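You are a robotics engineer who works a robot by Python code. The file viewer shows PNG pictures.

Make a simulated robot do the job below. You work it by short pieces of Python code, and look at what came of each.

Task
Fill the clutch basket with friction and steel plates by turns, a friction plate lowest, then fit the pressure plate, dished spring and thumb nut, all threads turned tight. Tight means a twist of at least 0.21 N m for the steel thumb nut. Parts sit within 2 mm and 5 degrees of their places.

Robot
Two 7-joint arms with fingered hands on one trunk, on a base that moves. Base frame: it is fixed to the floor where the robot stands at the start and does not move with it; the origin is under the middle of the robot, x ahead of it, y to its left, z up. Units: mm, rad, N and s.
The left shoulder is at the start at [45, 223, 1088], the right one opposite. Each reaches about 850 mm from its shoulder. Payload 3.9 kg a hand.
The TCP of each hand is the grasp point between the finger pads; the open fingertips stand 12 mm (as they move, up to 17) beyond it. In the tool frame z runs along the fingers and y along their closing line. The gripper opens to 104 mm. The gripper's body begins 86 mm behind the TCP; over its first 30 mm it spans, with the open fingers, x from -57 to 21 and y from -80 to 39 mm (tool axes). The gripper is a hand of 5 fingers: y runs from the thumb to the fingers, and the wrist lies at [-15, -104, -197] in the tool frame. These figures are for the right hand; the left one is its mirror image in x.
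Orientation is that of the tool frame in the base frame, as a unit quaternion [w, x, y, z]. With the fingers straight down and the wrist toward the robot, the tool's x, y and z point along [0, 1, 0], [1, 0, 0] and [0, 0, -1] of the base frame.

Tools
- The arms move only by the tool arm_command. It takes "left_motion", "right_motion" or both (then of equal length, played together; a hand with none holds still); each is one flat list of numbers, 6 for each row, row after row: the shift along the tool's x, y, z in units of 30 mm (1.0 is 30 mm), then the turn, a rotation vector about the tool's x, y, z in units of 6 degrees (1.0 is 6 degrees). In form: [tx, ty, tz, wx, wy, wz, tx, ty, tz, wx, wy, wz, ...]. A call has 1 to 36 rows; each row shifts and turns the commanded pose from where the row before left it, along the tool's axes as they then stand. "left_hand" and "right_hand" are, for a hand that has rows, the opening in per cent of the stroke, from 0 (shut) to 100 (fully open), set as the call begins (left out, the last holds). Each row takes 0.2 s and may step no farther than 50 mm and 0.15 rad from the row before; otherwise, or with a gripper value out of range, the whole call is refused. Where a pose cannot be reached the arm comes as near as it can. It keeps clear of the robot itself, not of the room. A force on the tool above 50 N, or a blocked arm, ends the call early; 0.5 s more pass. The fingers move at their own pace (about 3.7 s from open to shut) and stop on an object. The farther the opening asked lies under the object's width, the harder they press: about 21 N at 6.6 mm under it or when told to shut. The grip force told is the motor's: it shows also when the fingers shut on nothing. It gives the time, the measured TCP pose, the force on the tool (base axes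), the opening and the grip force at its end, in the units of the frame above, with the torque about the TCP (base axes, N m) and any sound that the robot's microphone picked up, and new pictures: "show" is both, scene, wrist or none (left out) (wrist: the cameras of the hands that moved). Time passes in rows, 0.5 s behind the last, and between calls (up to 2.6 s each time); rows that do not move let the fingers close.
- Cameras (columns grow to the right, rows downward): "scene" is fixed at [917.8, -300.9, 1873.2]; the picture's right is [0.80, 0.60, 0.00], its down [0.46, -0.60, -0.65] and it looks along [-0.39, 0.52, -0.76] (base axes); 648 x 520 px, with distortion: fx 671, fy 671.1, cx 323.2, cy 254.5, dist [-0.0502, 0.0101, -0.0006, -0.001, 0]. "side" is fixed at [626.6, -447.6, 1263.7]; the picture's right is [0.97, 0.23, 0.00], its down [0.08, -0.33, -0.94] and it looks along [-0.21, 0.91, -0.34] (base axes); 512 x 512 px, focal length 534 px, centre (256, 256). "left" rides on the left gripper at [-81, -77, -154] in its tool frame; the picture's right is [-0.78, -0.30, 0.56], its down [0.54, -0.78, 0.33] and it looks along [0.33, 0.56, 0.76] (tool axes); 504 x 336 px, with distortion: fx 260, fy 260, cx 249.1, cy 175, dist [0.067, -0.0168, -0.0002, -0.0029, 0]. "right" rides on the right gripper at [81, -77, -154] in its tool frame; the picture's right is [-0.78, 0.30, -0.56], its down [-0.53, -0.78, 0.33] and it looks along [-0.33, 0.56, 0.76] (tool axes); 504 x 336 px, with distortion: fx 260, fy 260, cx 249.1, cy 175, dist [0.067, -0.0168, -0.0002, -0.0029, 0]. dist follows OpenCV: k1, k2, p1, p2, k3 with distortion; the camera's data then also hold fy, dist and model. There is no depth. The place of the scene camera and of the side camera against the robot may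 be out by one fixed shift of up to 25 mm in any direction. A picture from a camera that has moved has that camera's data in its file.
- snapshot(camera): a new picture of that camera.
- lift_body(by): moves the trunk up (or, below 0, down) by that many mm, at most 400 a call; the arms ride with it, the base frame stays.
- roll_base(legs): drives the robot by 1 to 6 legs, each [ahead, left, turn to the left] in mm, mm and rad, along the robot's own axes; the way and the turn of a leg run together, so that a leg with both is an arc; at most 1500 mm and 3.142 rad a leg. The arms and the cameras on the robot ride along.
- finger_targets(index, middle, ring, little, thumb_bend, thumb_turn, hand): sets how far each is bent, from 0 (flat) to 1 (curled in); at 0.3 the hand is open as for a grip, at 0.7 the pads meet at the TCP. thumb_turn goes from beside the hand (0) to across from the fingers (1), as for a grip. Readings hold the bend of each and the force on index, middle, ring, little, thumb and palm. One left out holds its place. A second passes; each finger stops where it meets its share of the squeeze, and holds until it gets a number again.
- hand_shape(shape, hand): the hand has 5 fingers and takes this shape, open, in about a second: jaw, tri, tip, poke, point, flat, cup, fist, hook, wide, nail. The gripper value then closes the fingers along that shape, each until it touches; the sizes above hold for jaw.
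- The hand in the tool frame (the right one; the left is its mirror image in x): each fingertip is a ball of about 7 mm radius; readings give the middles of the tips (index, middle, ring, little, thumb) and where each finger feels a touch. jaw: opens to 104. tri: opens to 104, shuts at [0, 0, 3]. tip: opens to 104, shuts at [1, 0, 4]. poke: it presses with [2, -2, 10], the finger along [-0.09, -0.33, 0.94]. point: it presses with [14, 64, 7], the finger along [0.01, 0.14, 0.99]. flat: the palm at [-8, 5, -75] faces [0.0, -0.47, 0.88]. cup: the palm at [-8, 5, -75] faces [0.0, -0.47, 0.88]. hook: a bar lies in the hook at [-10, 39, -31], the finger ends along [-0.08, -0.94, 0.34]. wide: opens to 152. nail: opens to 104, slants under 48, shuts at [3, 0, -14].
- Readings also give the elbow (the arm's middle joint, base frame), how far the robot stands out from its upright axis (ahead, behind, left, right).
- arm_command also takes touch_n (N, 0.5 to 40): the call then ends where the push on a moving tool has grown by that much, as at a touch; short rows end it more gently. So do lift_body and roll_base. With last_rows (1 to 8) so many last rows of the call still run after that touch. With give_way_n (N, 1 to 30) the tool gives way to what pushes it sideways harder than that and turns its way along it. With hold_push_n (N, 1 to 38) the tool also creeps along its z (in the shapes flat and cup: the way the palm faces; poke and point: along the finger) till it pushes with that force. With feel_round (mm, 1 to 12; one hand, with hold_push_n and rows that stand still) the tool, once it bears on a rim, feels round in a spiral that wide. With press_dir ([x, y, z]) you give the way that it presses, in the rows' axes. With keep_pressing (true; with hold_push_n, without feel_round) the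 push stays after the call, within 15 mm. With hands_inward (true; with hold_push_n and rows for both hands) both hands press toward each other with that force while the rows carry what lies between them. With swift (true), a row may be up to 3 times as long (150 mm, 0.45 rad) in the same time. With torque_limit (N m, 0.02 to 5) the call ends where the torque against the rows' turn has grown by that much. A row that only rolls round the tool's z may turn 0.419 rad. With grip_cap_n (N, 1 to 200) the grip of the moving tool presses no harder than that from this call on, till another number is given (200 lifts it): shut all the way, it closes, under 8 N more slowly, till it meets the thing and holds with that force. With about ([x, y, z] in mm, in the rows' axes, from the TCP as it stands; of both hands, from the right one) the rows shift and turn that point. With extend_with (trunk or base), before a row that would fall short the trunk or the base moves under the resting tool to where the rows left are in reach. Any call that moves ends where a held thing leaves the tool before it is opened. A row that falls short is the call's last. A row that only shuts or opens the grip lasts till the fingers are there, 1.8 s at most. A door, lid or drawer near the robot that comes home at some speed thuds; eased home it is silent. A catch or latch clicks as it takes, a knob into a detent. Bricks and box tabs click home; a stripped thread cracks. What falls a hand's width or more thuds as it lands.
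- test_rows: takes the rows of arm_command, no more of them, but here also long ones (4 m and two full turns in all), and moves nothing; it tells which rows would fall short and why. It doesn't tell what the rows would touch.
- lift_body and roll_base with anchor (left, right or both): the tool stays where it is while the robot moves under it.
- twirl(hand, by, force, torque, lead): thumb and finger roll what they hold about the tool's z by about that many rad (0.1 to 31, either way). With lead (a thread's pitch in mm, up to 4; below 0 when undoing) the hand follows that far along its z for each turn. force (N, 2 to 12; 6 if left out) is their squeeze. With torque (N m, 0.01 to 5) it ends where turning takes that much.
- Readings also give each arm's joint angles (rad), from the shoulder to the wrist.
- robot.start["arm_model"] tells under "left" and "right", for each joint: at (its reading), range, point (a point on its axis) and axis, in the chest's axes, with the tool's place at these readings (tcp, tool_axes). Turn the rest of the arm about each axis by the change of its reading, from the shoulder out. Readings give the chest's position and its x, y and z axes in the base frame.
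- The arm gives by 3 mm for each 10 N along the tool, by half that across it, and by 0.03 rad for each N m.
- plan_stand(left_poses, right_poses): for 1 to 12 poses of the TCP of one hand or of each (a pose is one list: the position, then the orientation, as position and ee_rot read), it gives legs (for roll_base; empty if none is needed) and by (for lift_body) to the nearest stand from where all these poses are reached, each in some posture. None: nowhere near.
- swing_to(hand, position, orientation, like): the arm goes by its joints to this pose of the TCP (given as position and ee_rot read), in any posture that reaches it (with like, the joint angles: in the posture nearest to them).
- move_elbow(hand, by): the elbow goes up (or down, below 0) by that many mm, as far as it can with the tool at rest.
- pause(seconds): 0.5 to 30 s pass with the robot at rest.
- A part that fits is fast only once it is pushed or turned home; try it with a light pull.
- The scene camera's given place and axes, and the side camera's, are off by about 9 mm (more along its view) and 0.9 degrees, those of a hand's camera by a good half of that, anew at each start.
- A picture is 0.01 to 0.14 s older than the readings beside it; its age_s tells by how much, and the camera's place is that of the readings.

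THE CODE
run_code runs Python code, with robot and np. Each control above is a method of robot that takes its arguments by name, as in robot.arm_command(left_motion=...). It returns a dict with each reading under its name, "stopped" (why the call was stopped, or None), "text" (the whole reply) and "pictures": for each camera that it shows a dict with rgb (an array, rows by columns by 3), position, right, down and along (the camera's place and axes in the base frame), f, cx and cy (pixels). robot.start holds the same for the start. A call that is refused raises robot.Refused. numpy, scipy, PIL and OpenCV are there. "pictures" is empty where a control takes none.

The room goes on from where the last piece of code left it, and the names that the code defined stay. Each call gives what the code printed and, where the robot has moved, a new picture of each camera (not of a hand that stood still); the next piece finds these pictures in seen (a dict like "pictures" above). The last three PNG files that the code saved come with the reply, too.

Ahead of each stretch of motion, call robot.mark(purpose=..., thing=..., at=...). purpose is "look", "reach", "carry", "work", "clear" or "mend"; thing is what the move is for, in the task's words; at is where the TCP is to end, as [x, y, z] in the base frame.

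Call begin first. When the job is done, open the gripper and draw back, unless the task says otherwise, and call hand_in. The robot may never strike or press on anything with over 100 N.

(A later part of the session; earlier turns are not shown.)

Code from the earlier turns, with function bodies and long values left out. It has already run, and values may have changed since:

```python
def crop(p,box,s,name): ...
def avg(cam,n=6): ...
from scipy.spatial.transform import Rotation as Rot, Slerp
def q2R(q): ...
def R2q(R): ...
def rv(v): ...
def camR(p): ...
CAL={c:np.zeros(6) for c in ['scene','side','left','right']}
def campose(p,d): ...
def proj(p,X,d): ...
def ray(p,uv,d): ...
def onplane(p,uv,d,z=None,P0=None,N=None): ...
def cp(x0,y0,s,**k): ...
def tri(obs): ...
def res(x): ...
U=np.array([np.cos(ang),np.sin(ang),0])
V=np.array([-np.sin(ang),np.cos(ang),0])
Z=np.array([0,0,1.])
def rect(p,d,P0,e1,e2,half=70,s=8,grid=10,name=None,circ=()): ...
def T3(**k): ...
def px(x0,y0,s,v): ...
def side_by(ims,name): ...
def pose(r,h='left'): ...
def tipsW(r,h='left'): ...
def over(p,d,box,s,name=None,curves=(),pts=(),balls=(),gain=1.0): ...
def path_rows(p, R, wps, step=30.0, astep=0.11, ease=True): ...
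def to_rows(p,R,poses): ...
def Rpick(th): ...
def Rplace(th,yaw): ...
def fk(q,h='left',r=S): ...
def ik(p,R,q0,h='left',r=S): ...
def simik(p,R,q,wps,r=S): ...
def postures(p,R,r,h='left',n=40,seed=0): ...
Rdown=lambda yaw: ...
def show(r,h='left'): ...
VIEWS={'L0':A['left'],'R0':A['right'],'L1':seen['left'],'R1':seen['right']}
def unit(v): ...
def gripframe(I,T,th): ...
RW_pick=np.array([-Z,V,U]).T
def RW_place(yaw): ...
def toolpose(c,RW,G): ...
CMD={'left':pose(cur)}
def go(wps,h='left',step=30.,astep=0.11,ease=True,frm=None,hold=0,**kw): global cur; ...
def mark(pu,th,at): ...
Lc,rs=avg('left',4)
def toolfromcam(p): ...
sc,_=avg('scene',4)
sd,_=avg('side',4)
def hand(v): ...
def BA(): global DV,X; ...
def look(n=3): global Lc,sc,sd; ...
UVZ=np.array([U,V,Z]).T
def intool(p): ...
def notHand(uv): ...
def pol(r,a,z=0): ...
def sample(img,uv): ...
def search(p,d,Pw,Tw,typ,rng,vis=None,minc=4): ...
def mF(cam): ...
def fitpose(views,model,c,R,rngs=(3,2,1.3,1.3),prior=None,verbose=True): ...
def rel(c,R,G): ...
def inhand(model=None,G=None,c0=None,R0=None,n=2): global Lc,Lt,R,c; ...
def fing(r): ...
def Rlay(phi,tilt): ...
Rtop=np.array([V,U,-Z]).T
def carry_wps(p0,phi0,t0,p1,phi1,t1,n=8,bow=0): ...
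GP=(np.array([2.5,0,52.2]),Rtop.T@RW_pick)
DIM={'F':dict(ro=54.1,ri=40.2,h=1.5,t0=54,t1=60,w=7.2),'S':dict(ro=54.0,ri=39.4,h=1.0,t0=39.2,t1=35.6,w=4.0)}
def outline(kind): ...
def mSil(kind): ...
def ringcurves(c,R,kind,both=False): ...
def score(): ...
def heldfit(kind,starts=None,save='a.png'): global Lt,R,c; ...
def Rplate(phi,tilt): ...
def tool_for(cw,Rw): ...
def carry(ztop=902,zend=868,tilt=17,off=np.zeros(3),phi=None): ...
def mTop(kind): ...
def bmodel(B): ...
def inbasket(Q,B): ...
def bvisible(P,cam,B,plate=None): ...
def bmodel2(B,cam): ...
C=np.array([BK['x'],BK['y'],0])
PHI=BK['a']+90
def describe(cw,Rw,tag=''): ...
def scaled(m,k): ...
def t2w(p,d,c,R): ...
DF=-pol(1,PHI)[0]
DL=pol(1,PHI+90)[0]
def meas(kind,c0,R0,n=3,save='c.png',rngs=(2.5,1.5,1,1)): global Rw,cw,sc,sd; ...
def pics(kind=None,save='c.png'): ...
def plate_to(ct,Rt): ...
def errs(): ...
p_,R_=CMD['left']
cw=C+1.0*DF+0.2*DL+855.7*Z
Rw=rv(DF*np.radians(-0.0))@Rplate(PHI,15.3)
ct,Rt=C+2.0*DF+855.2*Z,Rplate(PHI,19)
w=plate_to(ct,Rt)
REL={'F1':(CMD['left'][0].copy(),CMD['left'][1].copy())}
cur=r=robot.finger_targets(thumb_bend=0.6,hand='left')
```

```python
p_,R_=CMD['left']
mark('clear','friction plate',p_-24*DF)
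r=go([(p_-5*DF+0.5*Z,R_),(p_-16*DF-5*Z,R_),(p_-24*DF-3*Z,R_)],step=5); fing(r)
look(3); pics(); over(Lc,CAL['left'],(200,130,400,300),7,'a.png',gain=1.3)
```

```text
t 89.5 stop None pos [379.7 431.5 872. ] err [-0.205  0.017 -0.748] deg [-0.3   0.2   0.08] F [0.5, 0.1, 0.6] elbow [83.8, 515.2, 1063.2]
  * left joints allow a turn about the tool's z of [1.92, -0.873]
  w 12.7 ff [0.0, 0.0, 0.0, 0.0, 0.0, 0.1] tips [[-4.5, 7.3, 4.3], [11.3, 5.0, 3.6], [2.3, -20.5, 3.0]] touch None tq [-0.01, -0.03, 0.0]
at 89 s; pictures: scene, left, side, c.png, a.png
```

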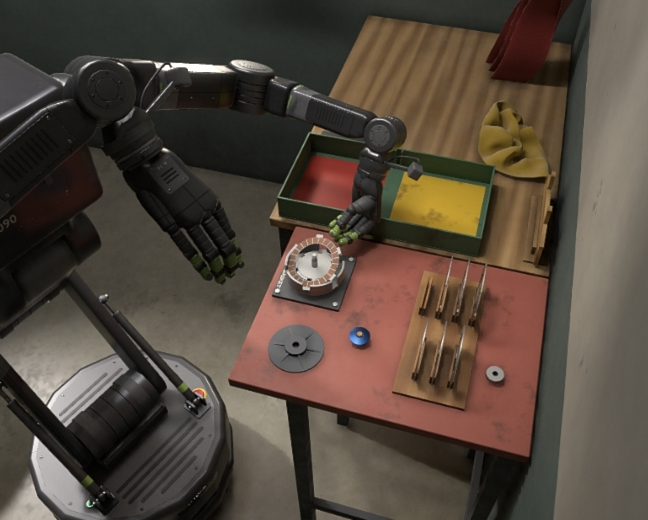

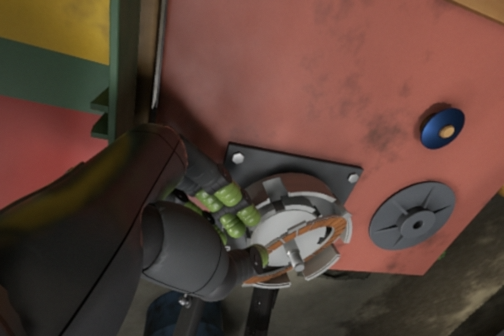

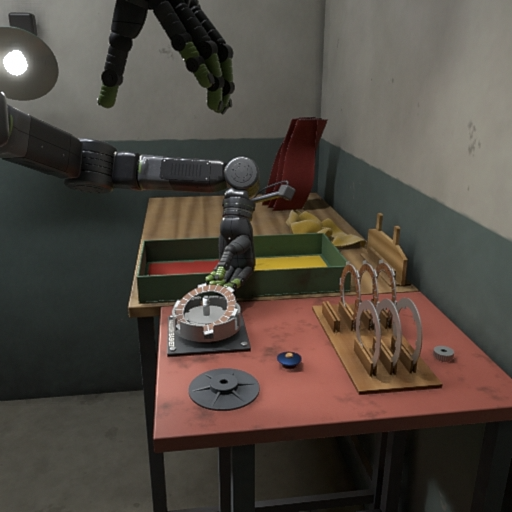

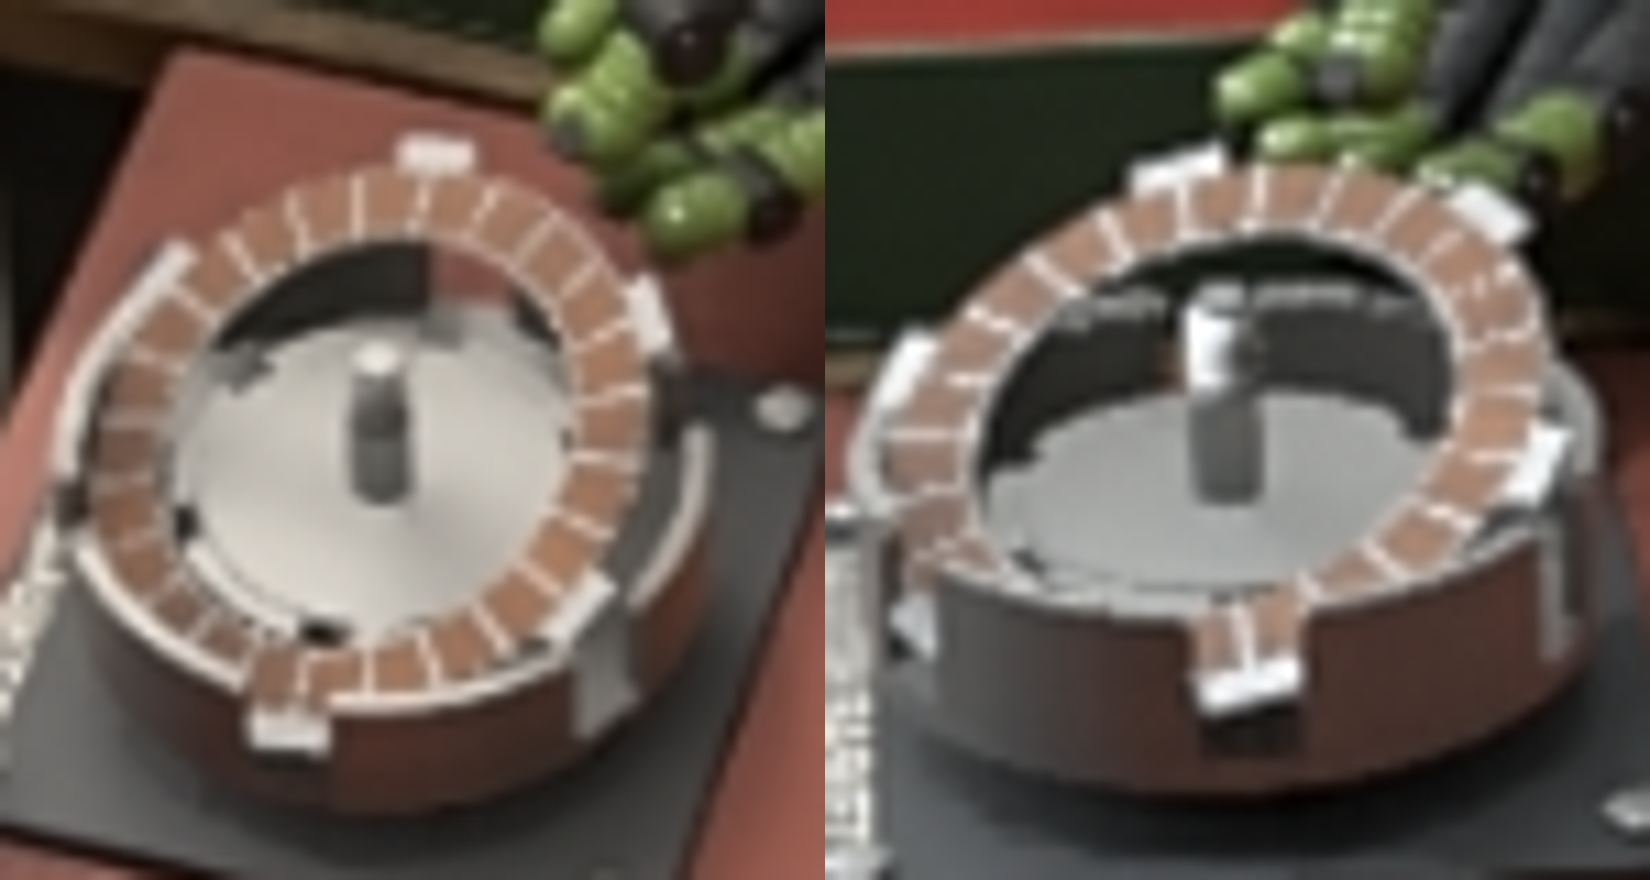

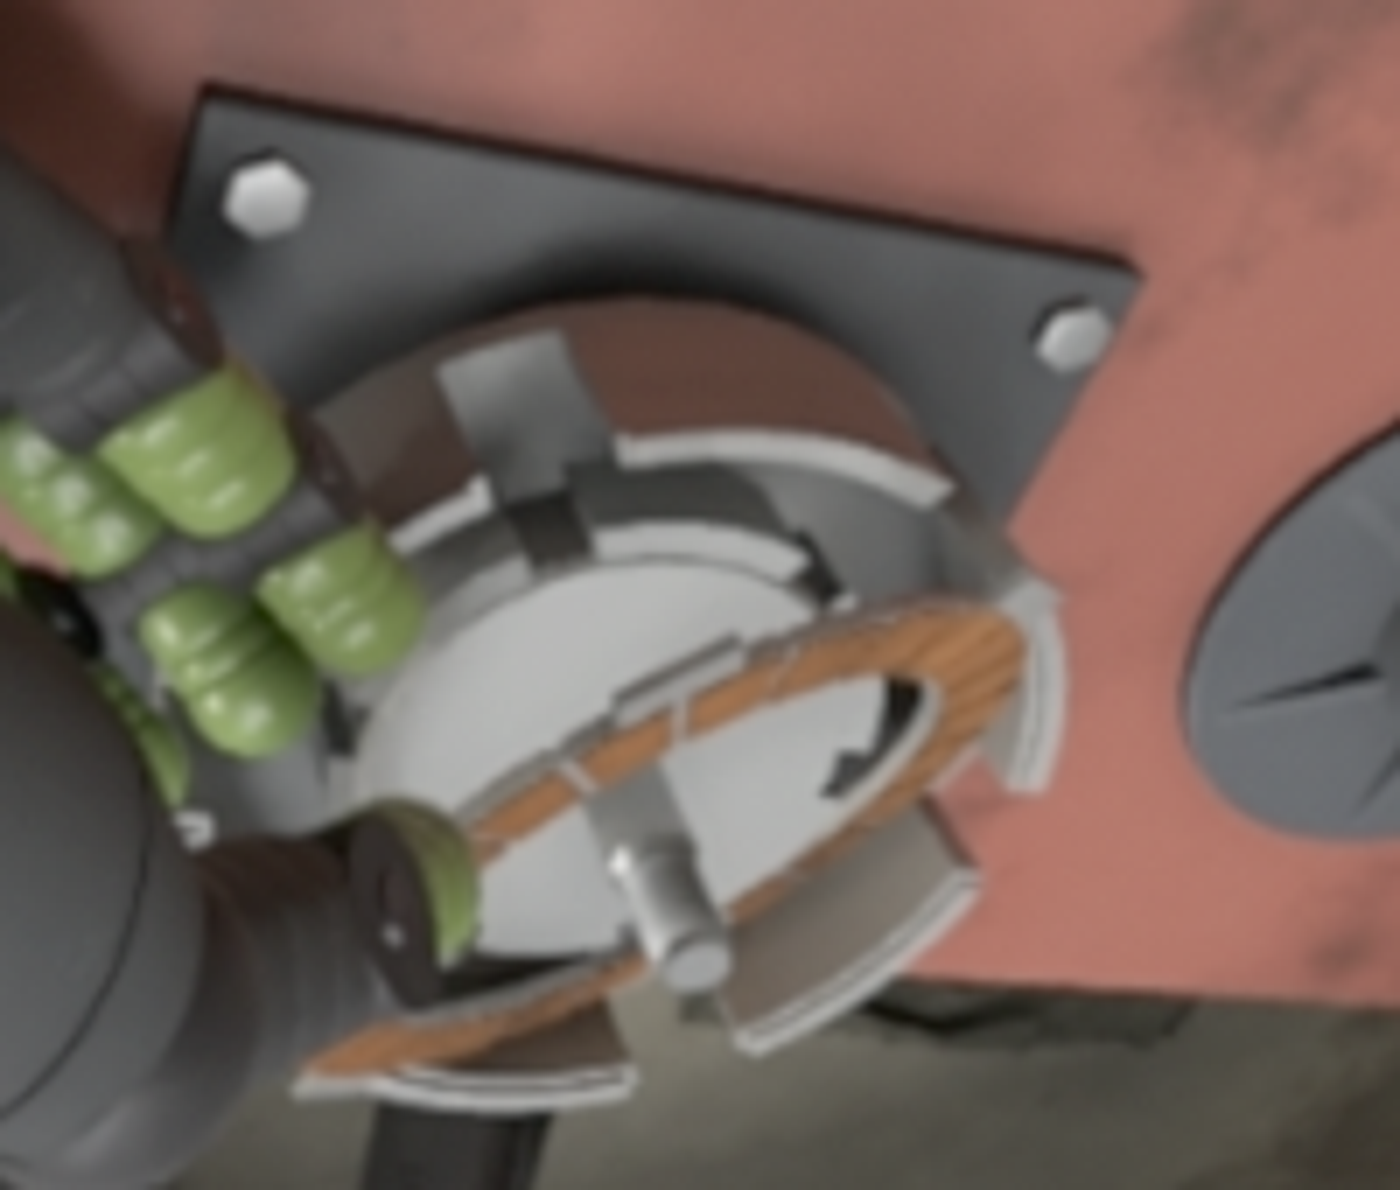

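```python
p_,R_=CMD['left']; kb=np.array([11.5,26.4,-4.1]); pr=REL['F1'][0]; q=pr+R_@kb-C; print(q@DF,q@DL,q[2])
pp=pr+10*DF-3*DL
mark('work','friction plate',pp+1*Z)
r=go([(p_+30*Z,R_),(p_+38*Z+12*DF,R_),(pp+35*Z,R_)],step=12)
r=go([(pp+1.5*Z,R_)],step=3,touch_n=4); fing(r)
look(3); pics(); over(Lc,CAL['left'],(180,130,380,300),7,'a.png',gain=1.3)
```

```text
-59.07791744609259 2.7488407002013826 851.5495858551856
t 91.4 stop None pos [377.4 395.3 909.1] err [-0.207 -2.128 -1.648] deg [-0.13  0.28  0.03] F [0.1, -0.9, -1.2] elbow [72.5, 520.5, 1072.0]
  * left joints allow a turn about the tool's z of [2.269, -1.047]
t 94.5 stop None pos [377.9 397.  875.9] err [ 0.293 -0.428 -1.348] deg [-0.13  0.28  0.03] F [0.4, -0.4, 0.7] elbow [73.9, 512.4, 1063.3]
  * left_touch [None, [11.6, 33.3, -12.8], None, None, None]
  * left joints allow a turn about the tool's z of [2.269, -1.047]
  w 12.7 ff [0.0, 0.7, 0.0, 0.0, 0.0, 0.0] tips [[-4.5, 7.3, 4.3], [11.3, 5.0, 3.6], [2.3, -20.5, 3.0]] touch [None, [11.6, 33.3, -12.8], None, None, None] tq [0.0, 0.01, -0.03]
at 95 s; pictures: scene, left, side, c.png, a.png
```

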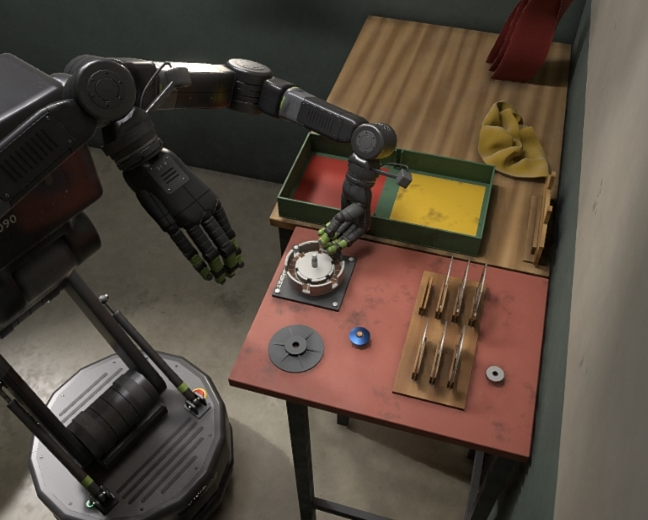

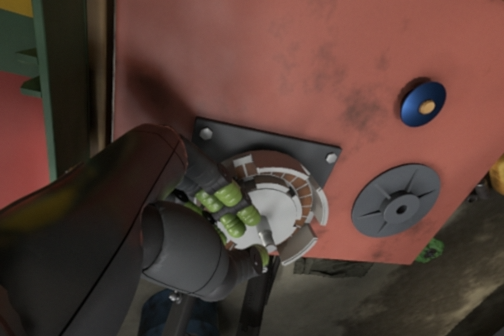

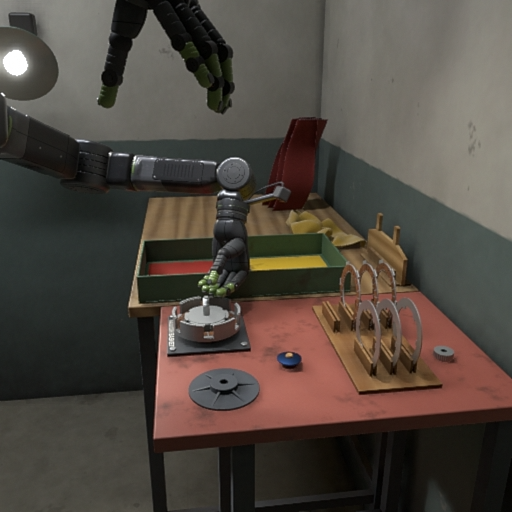

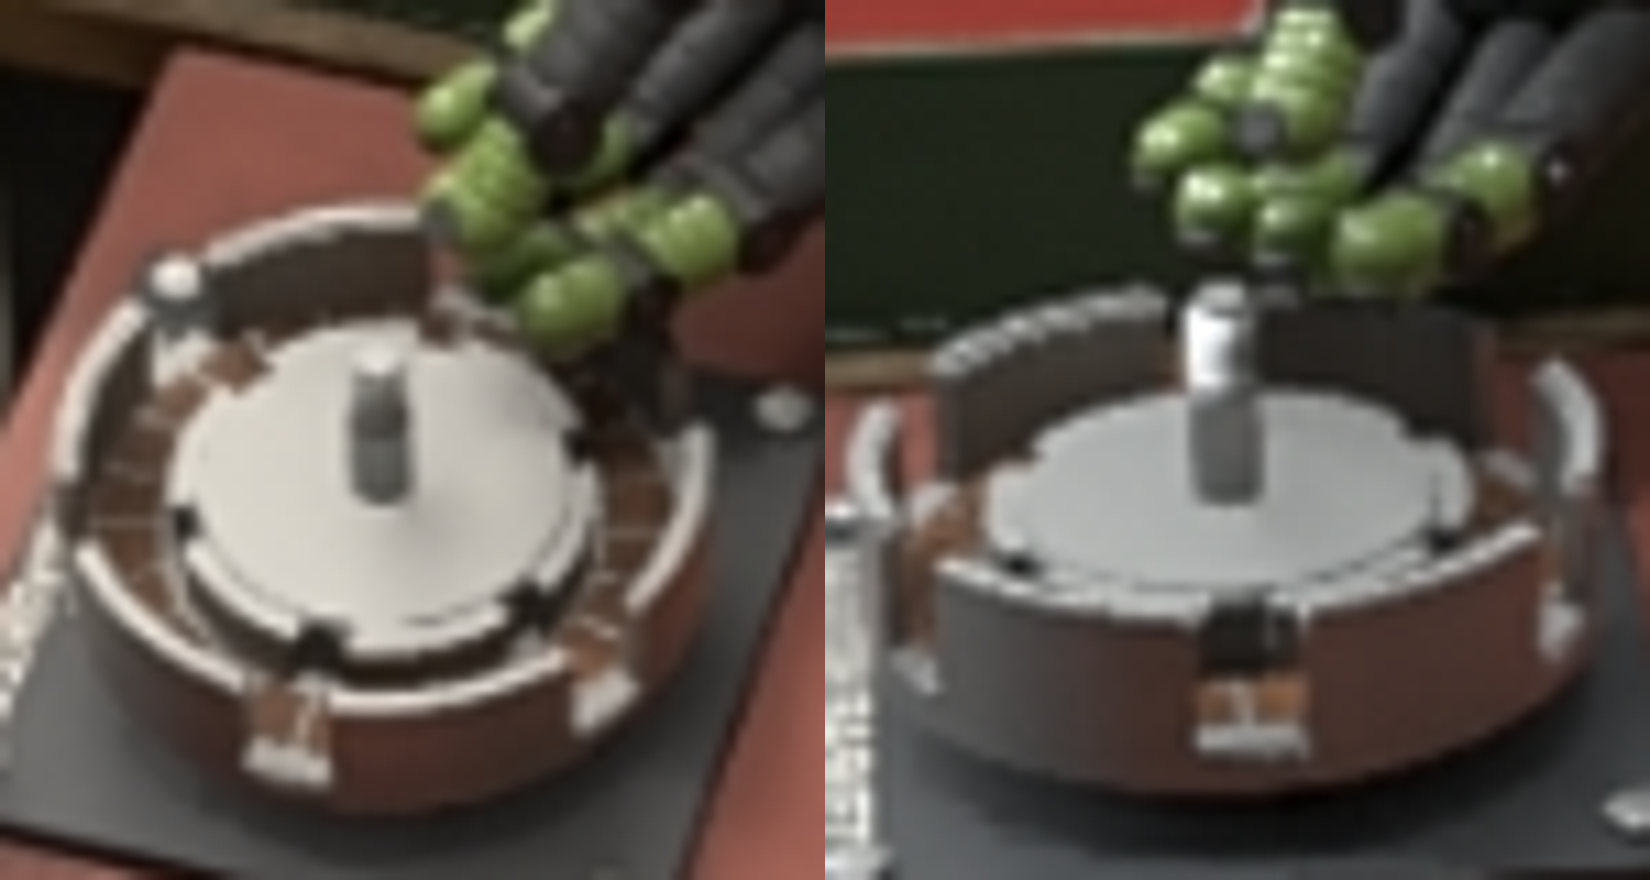

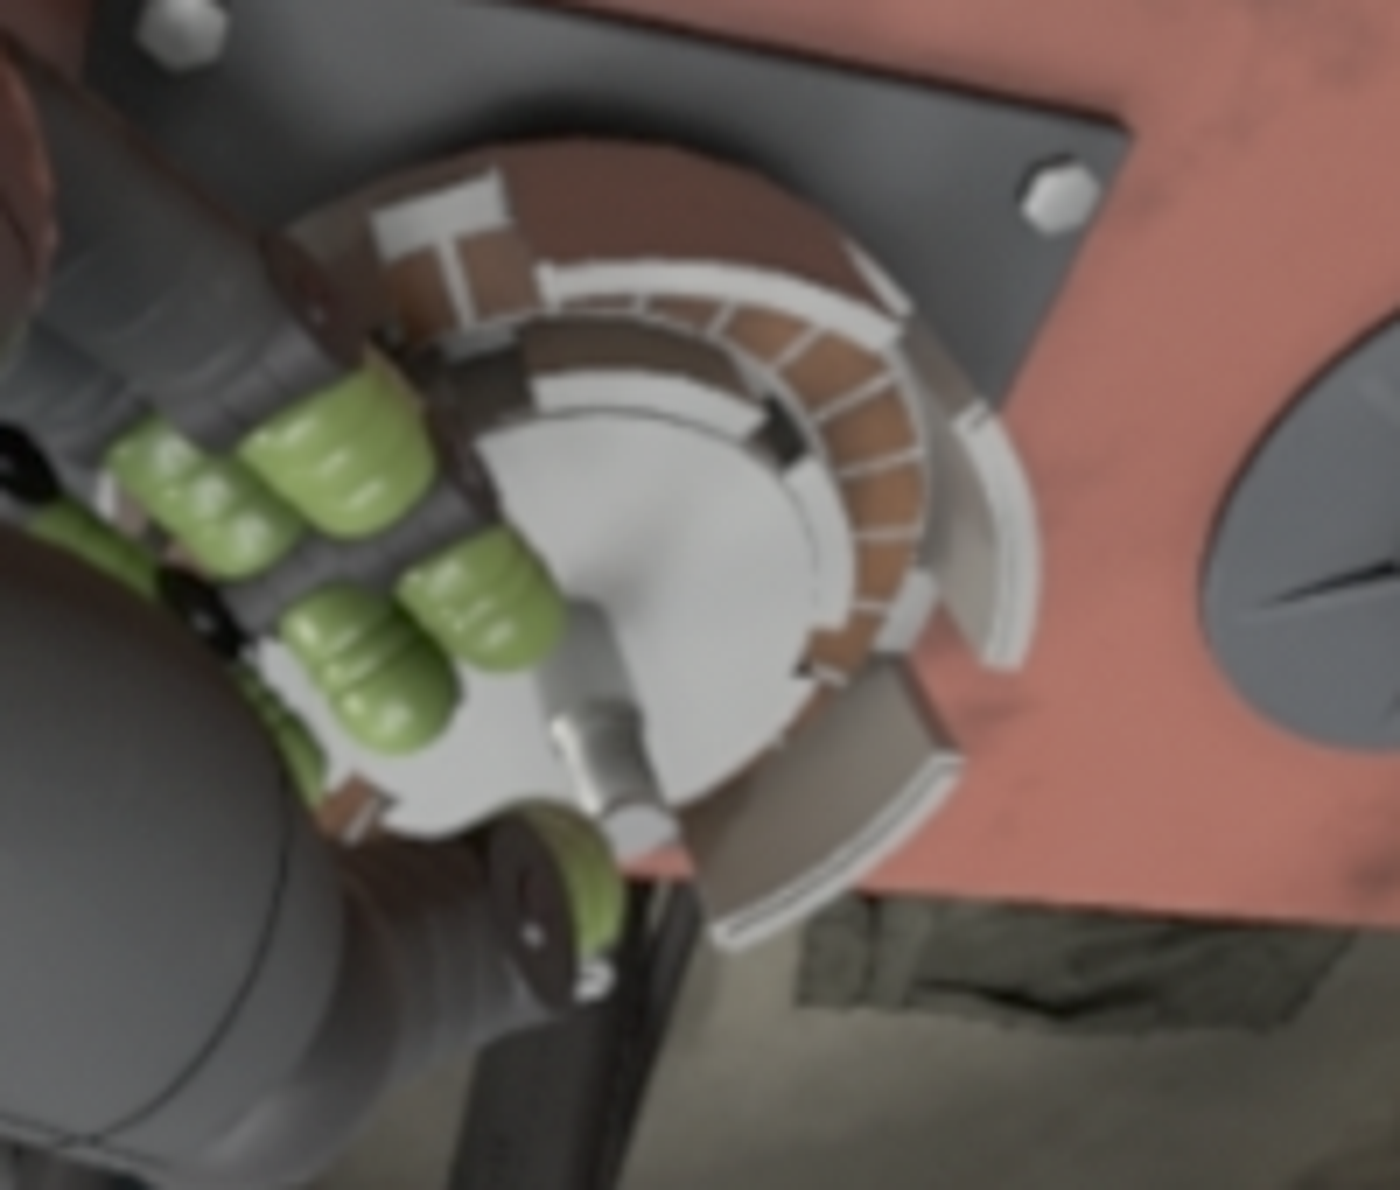

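```python
cw,Rw=C+822.9*Z,Rplate(PHI,0); pics('F','b.png')
def fetch(pt,hover=22):
    p0,R0=CMD['left']; sl=Slerp([0,1],Rot.from_matrix([R0,Rtop])); p1=pt+hover*Z; w=[]
    for s in np.arange(1,11)/10:
        h=s*s*(3-2*s); q=(1-h)*p0+h*p1; q[2]=p0[2]+(p1[2]-p0[2])*np.sin(s*np.pi/2)+28*np.sin(np.pi*s); w.append((q,sl(min(1,s*1.1)).as_matrix()))
    return w
pS=lambda i:(716.0+32.4*i)*U+(65.2-2.5)*V+(860.7+52.2)*Z
pF=lambda i:(699.8+32.4*i)*U+(210.3-2.5)*V+(862.3+52.2)*Z
CMD['left']=(CMD['left'][0]+[0,-0.5,-1.3],rv(np.radians([-.15,.23,.05]))@CMD['left'][1])
w=fetch(pS(0)-1.2*U)
print(robot.test_rows(left_motion=to_rows(*CMD['left'],w))['text'].split('\n')[0])
mark('reach','steel plate',pS(0))
r=go(w,step=24,astep=0.11,left_hand=8.5); fing(r); print(r['left_shape'])
look(3); Lt=intool(Lc); p_,R_=CMD['left']
c,R=fitpose([(Lt,CAL['left'],notHand)],mSil('S'),np.array([2.5,2.5,74.2]),GP[1]); print(c,np.degrees(Rot.from_matrix(R@GP[1].T).as_rotvec()))
side_by([over(sc,CAL['scene'],(385,265,475,385),8,balls=tipsW(cur)[[0,4]],gain=1.7),over(sd,CAL['side'],(330,240,420,360),8,balls=tipsW(cur)[[0,4]],gain=1.9)],'c.png')
over(Lt,CAL['left'],(190,140,380,300),7,'a.png',curves=ringcurves(c,R,'S'),gain=1.6)
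```

```text
every row is in reach
t 98.4 stop None pos [643.6 314.7 933.9] err [-0.428 -1.684 -1.   ] deg [ 0.09 -0.06 -0.21] F [1.0, 0.3, 0.3] elbow [260.5, 399.4, 1072.8]
  * left joints allow a turn about the tool's z of [1.396, -1.222]
  w 12.8 ff [0.1, 0.0, 0.1, 0.0, 0.1, 0.0] tips [[-5.7, 12.8, 4.5], [11.1, 13.7, 3.6], [-0.4, -14.1, 3.2]] touch None tq [-0.01, 0.03, 0.03]
wide
  n [136] med res px 0.2
[ 4.909  3.362 78.874] [1.831 0.19  0.551]
at 98 s; pictures: scene, left, side, b.png, c.png, a.png
```

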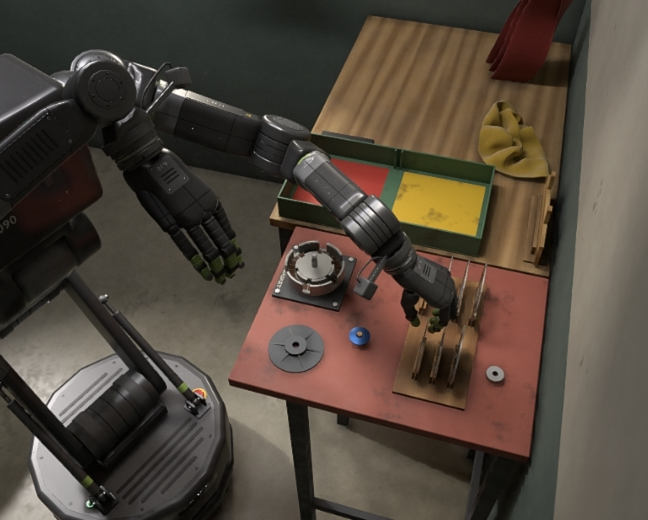

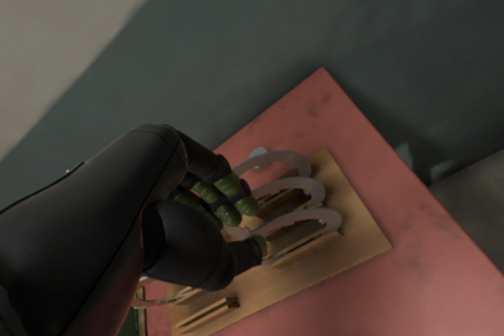

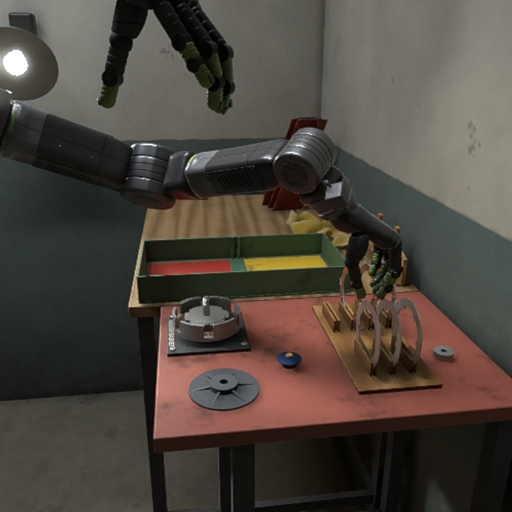

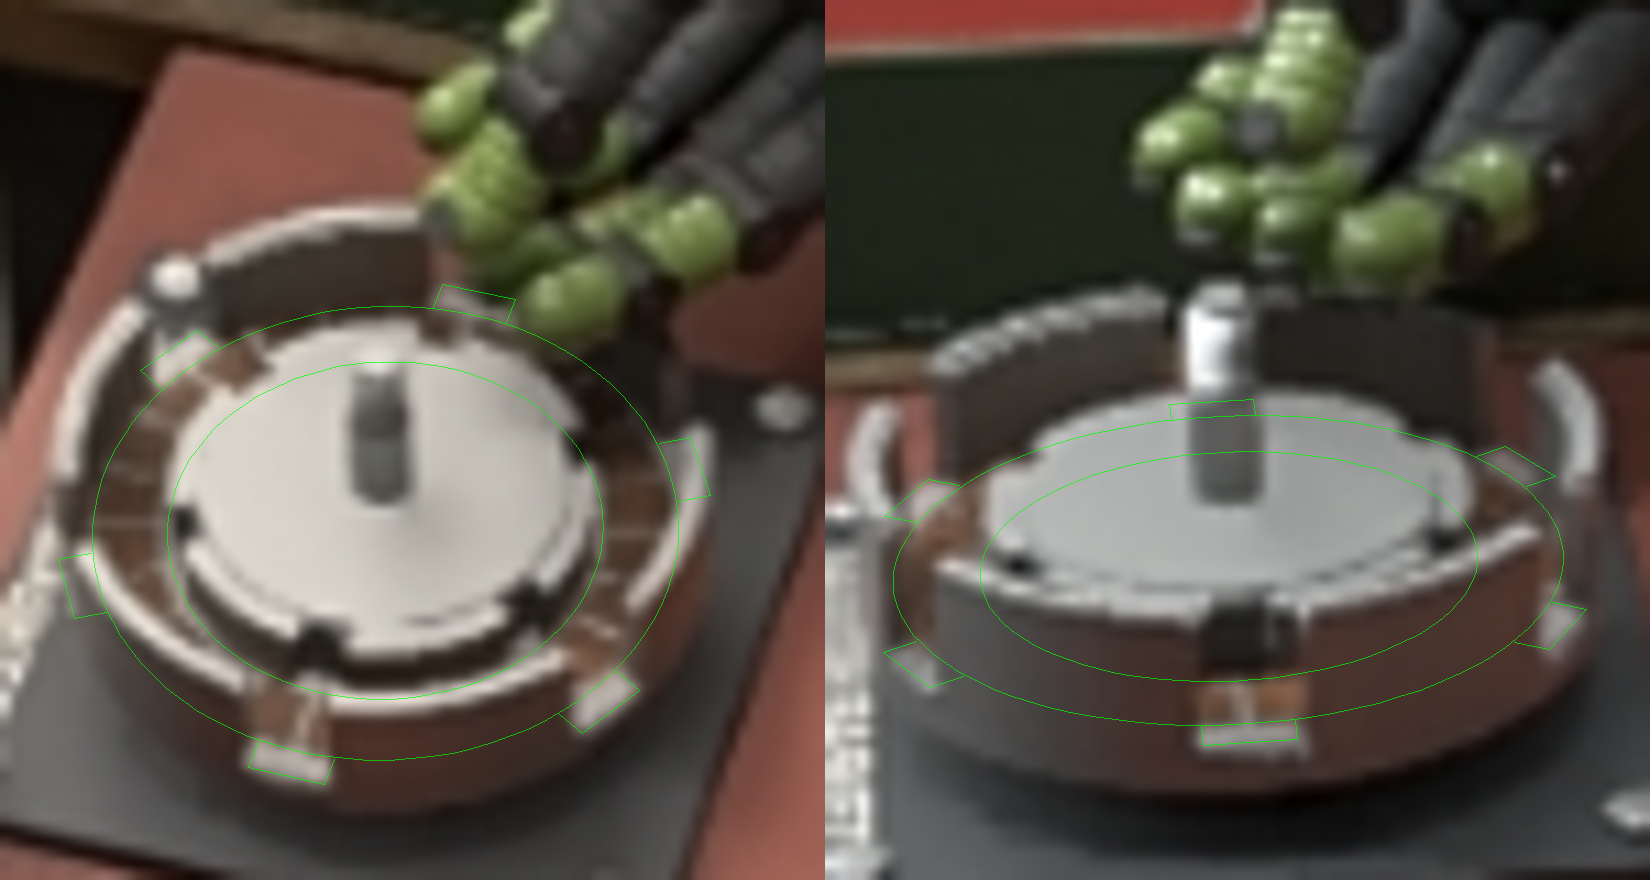

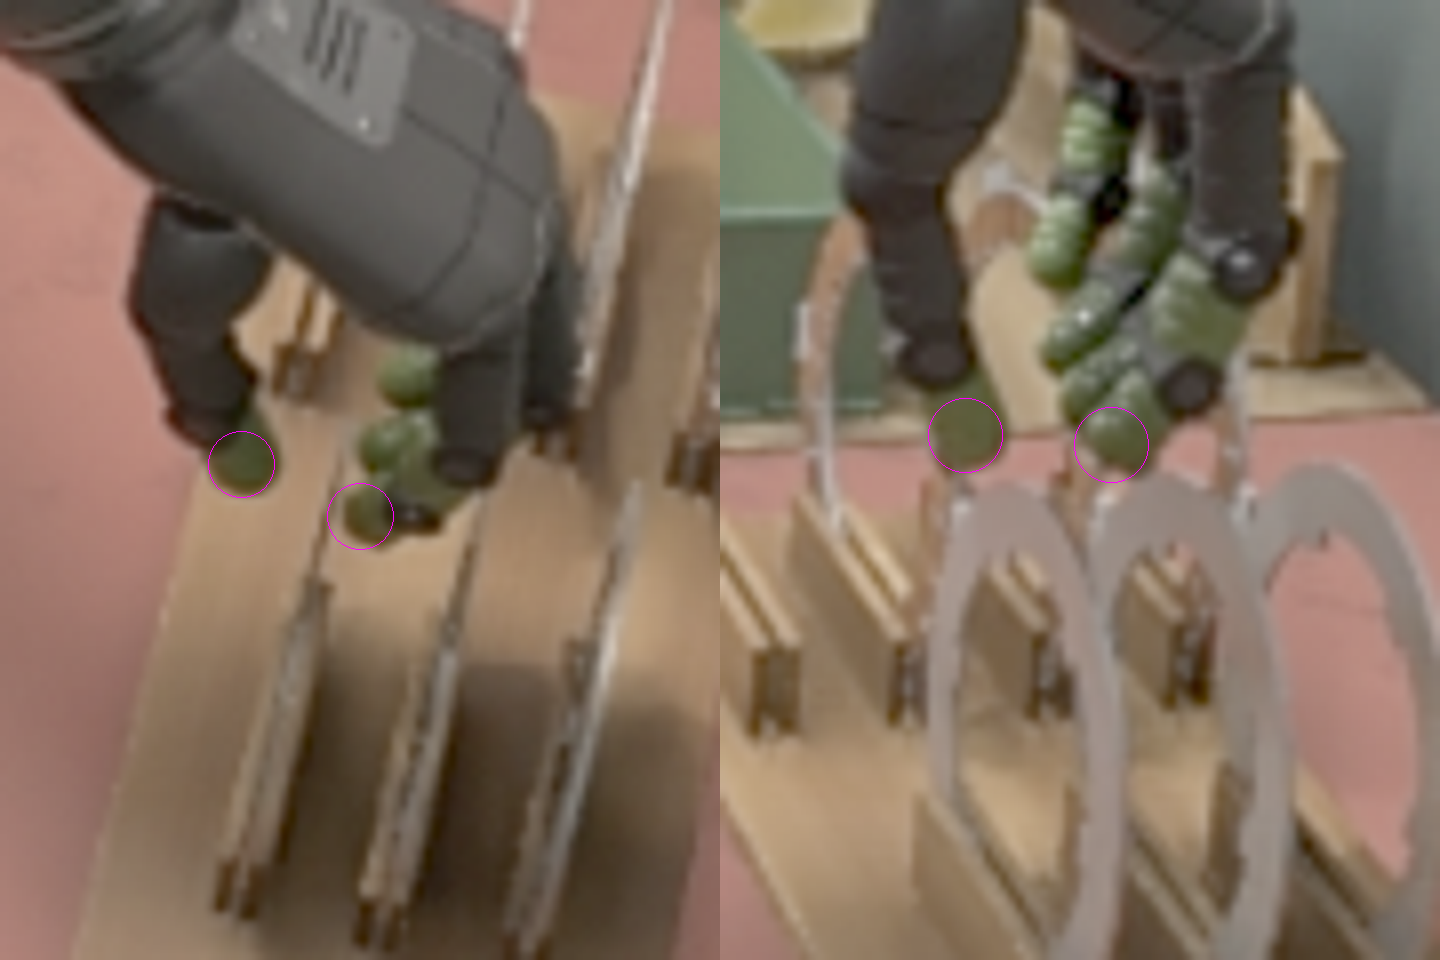

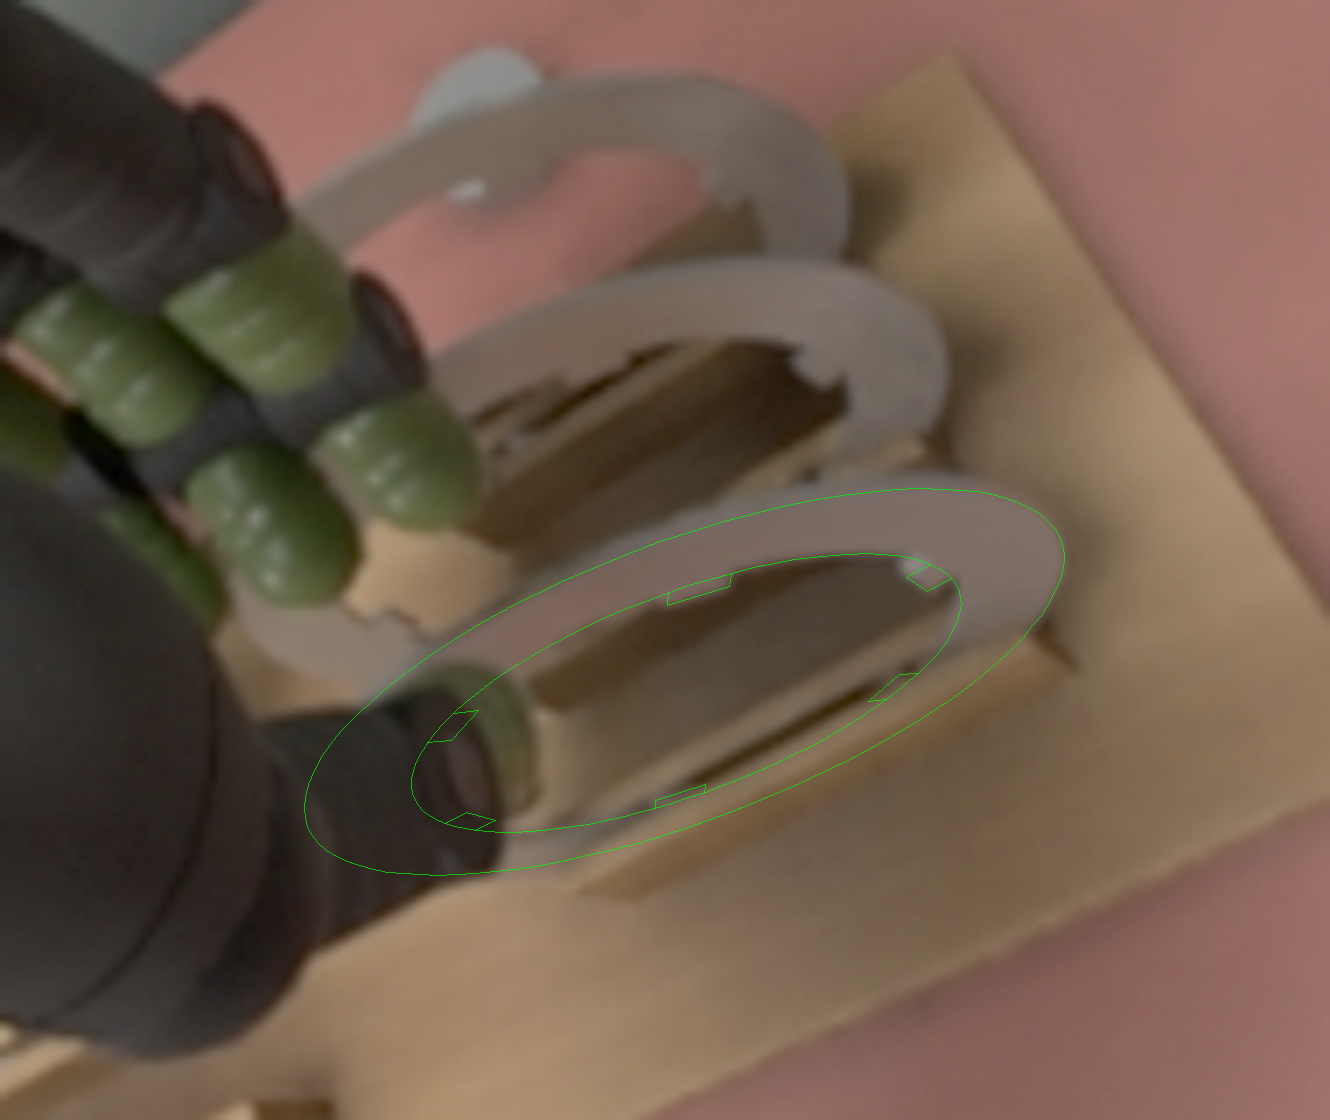

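```python
def upper(m): 
    def g(cam):
        P,T,ty=m(cam); k=P[:,0]<24; return P[k],T[k],ty[k]
    return g
vs=[(VIEWS['side'],CAL['side'],None),(VIEWS['R0'],CAL['right']+DV['R0'],None),(VIEWS['L0'],CAL['left']+DV['L0'],None),(VIEWS['L3'],CAL['left'],None)]
for i in range(3):
    c_,R_=fitpose(vs[:3],upper(mSil('S')),(717+32.4*i)*U+65.2*V+860.5*Z,RW_pick,rngs=(2,1.3,1)); print(c_@UVZ,np.degrees(Rot.from_matrix(RW_pick.T@R_).as_rotvec()))
    if i==0: cS,RS=c_,R_
c_,R_=fitpose(vs[3:],upper(mSil('S')),cS,RS); print(c_@UVZ)
c2,R2=fitpose(vs[1:2],upper(mSil('S')),cS,RS); print(c2@UVZ)
rect(VIEWS['R0'],vs[1][1],c2-R2[:,2],-R2[:,1],-R2[:,0],58,12,grid=2,name='a.png',circ=(39.4,54))
```

```text
n [147, 150, 150] med res px 0.25
[717.657  65.554 858.893] [-0.316  1.75  -0.189]
  n [140, 108, 121] med res px 0.2
[750.338  65.574 858.592] [-0.011  1.841  0.232]
  n [145, 67, 116] med res px 0.2
[782.065  65.835 858.813] [-0.432  2.361  0.099]
  n [118] med res px 0.29
[716.829  65.927 857.654]
  n [158] med res px 0.22
[721.693  66.132 853.894]
at 98 s; pictures: a.png
```

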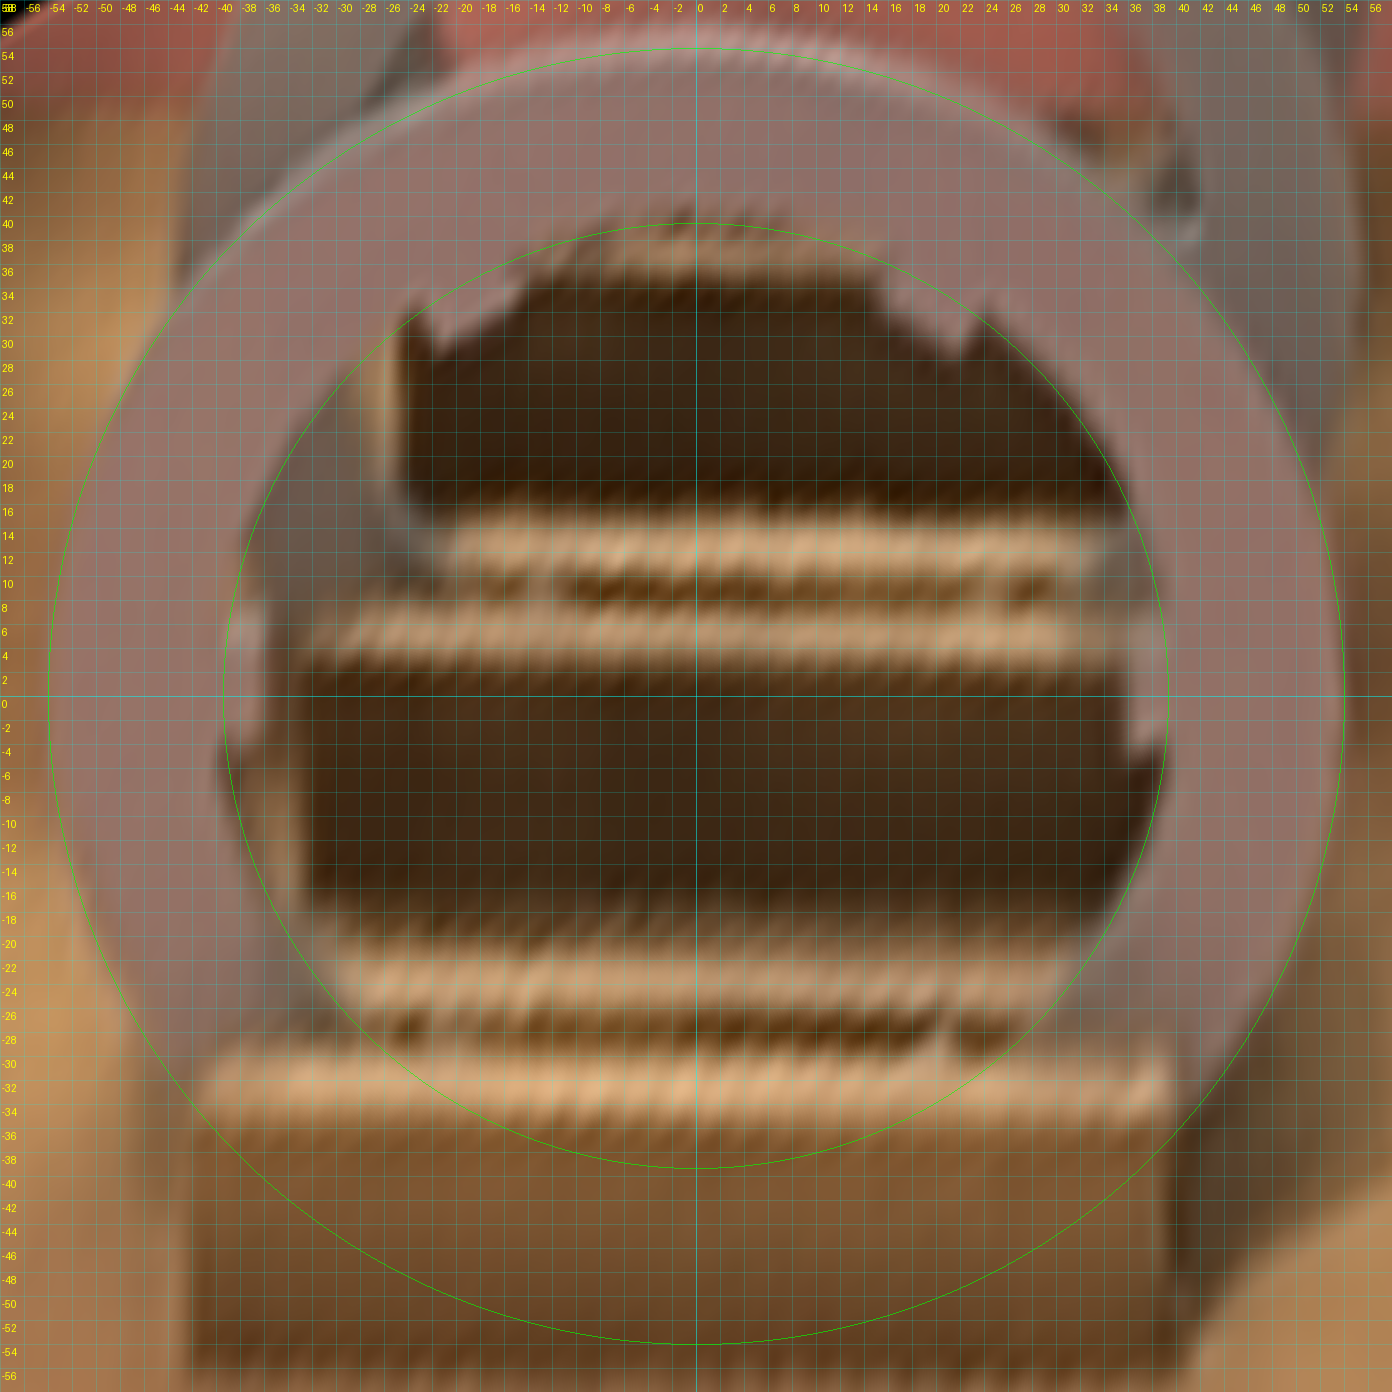

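```python
DIM['S'].update(ro=53.5,ri=39.2,t0=39.0,t1=35.5,w=4.1,h=0.9)
def pick(name,d,du=1.6):
    p_,R_=CMD['left']; mark('reach',name,p_+d)
    r=go([(p_+d*[1,1,0.4],R_),(p_+d,R_)],step=8); fing(r)
    if r['stopped'] or max(r['left_finger forces'])>4: return False
    r=go([(p_+d+du*U,R_)],hold=5,left_hand=0); fing(r)
    mark('carry',name,C+870*Z)
    r=go([(CMD['left'][0]+33*Z,R_)],step=10); fing(r)
    return not r['stopped']
ok=pick('steel plate',-25*Z+1.5*V)
look(3); heldfit('S')
```

```text
t 99.8 stop None pos [642.4 316.5 909.7] err [-1.086 -1.283 -0.2  ] deg [ 0.09 -0.06 -0.21] F [-0.6, 0.1, 0.8] elbow [257.6, 401.9, 1068.0]
  * left_touch [None, [11.9, 35.7, -2.7], None, None, None]
  * left joints allow a turn about the tool's z of [1.396, -1.222]
  w 12.8 ff [0.1, 0.4, 0.0, 0.0, 0.1, 0.1] tips [[-5.7, 12.8, 4.5], [10.5, 12.8, 4.4], [-0.4, -14.1, 3.2]] touch [None, [11.9, 35.7, -2.7], None, None, None] tq [0.03, -0.06, 0.01]
t 101.3 stop None pos [644.3 317.2 910.2] err [-0.679 -1.16   0.3  ] deg [ 0.35 -0.1  -0.37] F [0.09, 0.48, 0.28] elbow [254.4, 400.7, 1067.6]
  * left_touch [[-8.4, 1.6, 3.3], [11.6, 0.7, 3.7], [26.0, 0.2, 4.1], None, [-0.5, -1.0, 3.1]]
  * left joints allow a turn about the tool's z of [1.396, -1.222]
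  w 0.0 ff [10.4, 5.8, 4.7, 0.0, 19.7, 0.0] tips [[-8.0, 5.1, 4.7], [12.0, 5.0, 4.0], [-2.0, -6.6, 2.8]] touch [[-8.4, 1.6, 3.3], [11.6, 0.7, 3.7], [26.0, 0.2, 4.1], None, [-0.5, -1.0, 3.1]] tq [0.08, 0.03, -0.11]
t 103.0 stop None pos [644.8 317.1 943.8] err [-0.179 -1.26   0.9  ] deg [-0.    0.   -0.37] F [-0.7, -0.3, -0.7] elbow [262.0, 398.4, 1079.9]
  * left_touch [[-1.6, 2.8, 3.6], [8.7, -0.5, 3.4], None, None, [0.0, -0.7, 3.2]]
  * left joints allow a turn about the tool's z of [1.396, -1.222]
  w 0.0 ff [12.6, 5.6, 0.2, 0.0, 17.4, 0.1] tips [[-2.1, 5.5, 3.2], [11.1, 3.7, 3.5], [-0.6, -5.4, 2.4]] touch [[-1.6, 2.8, 3.6], [8.7, -0.5, 3.4], None, None, [0.0, -0.7, 3.2]] tq [-0.02, -0.01, -0.05]
  held 140 [ 1.382 -3.23  48.428] [  3.258  -0.803 -13.68 ]
  held 63 [ 3.46   1.958 51.827] [-1.111 -0.316 -9.617]
  held 59 [ 2.629 -4.754 48.465] [ 0.021 -2.416 -5.397]
at 103 s; pictures: scene, left, side, a.png
```

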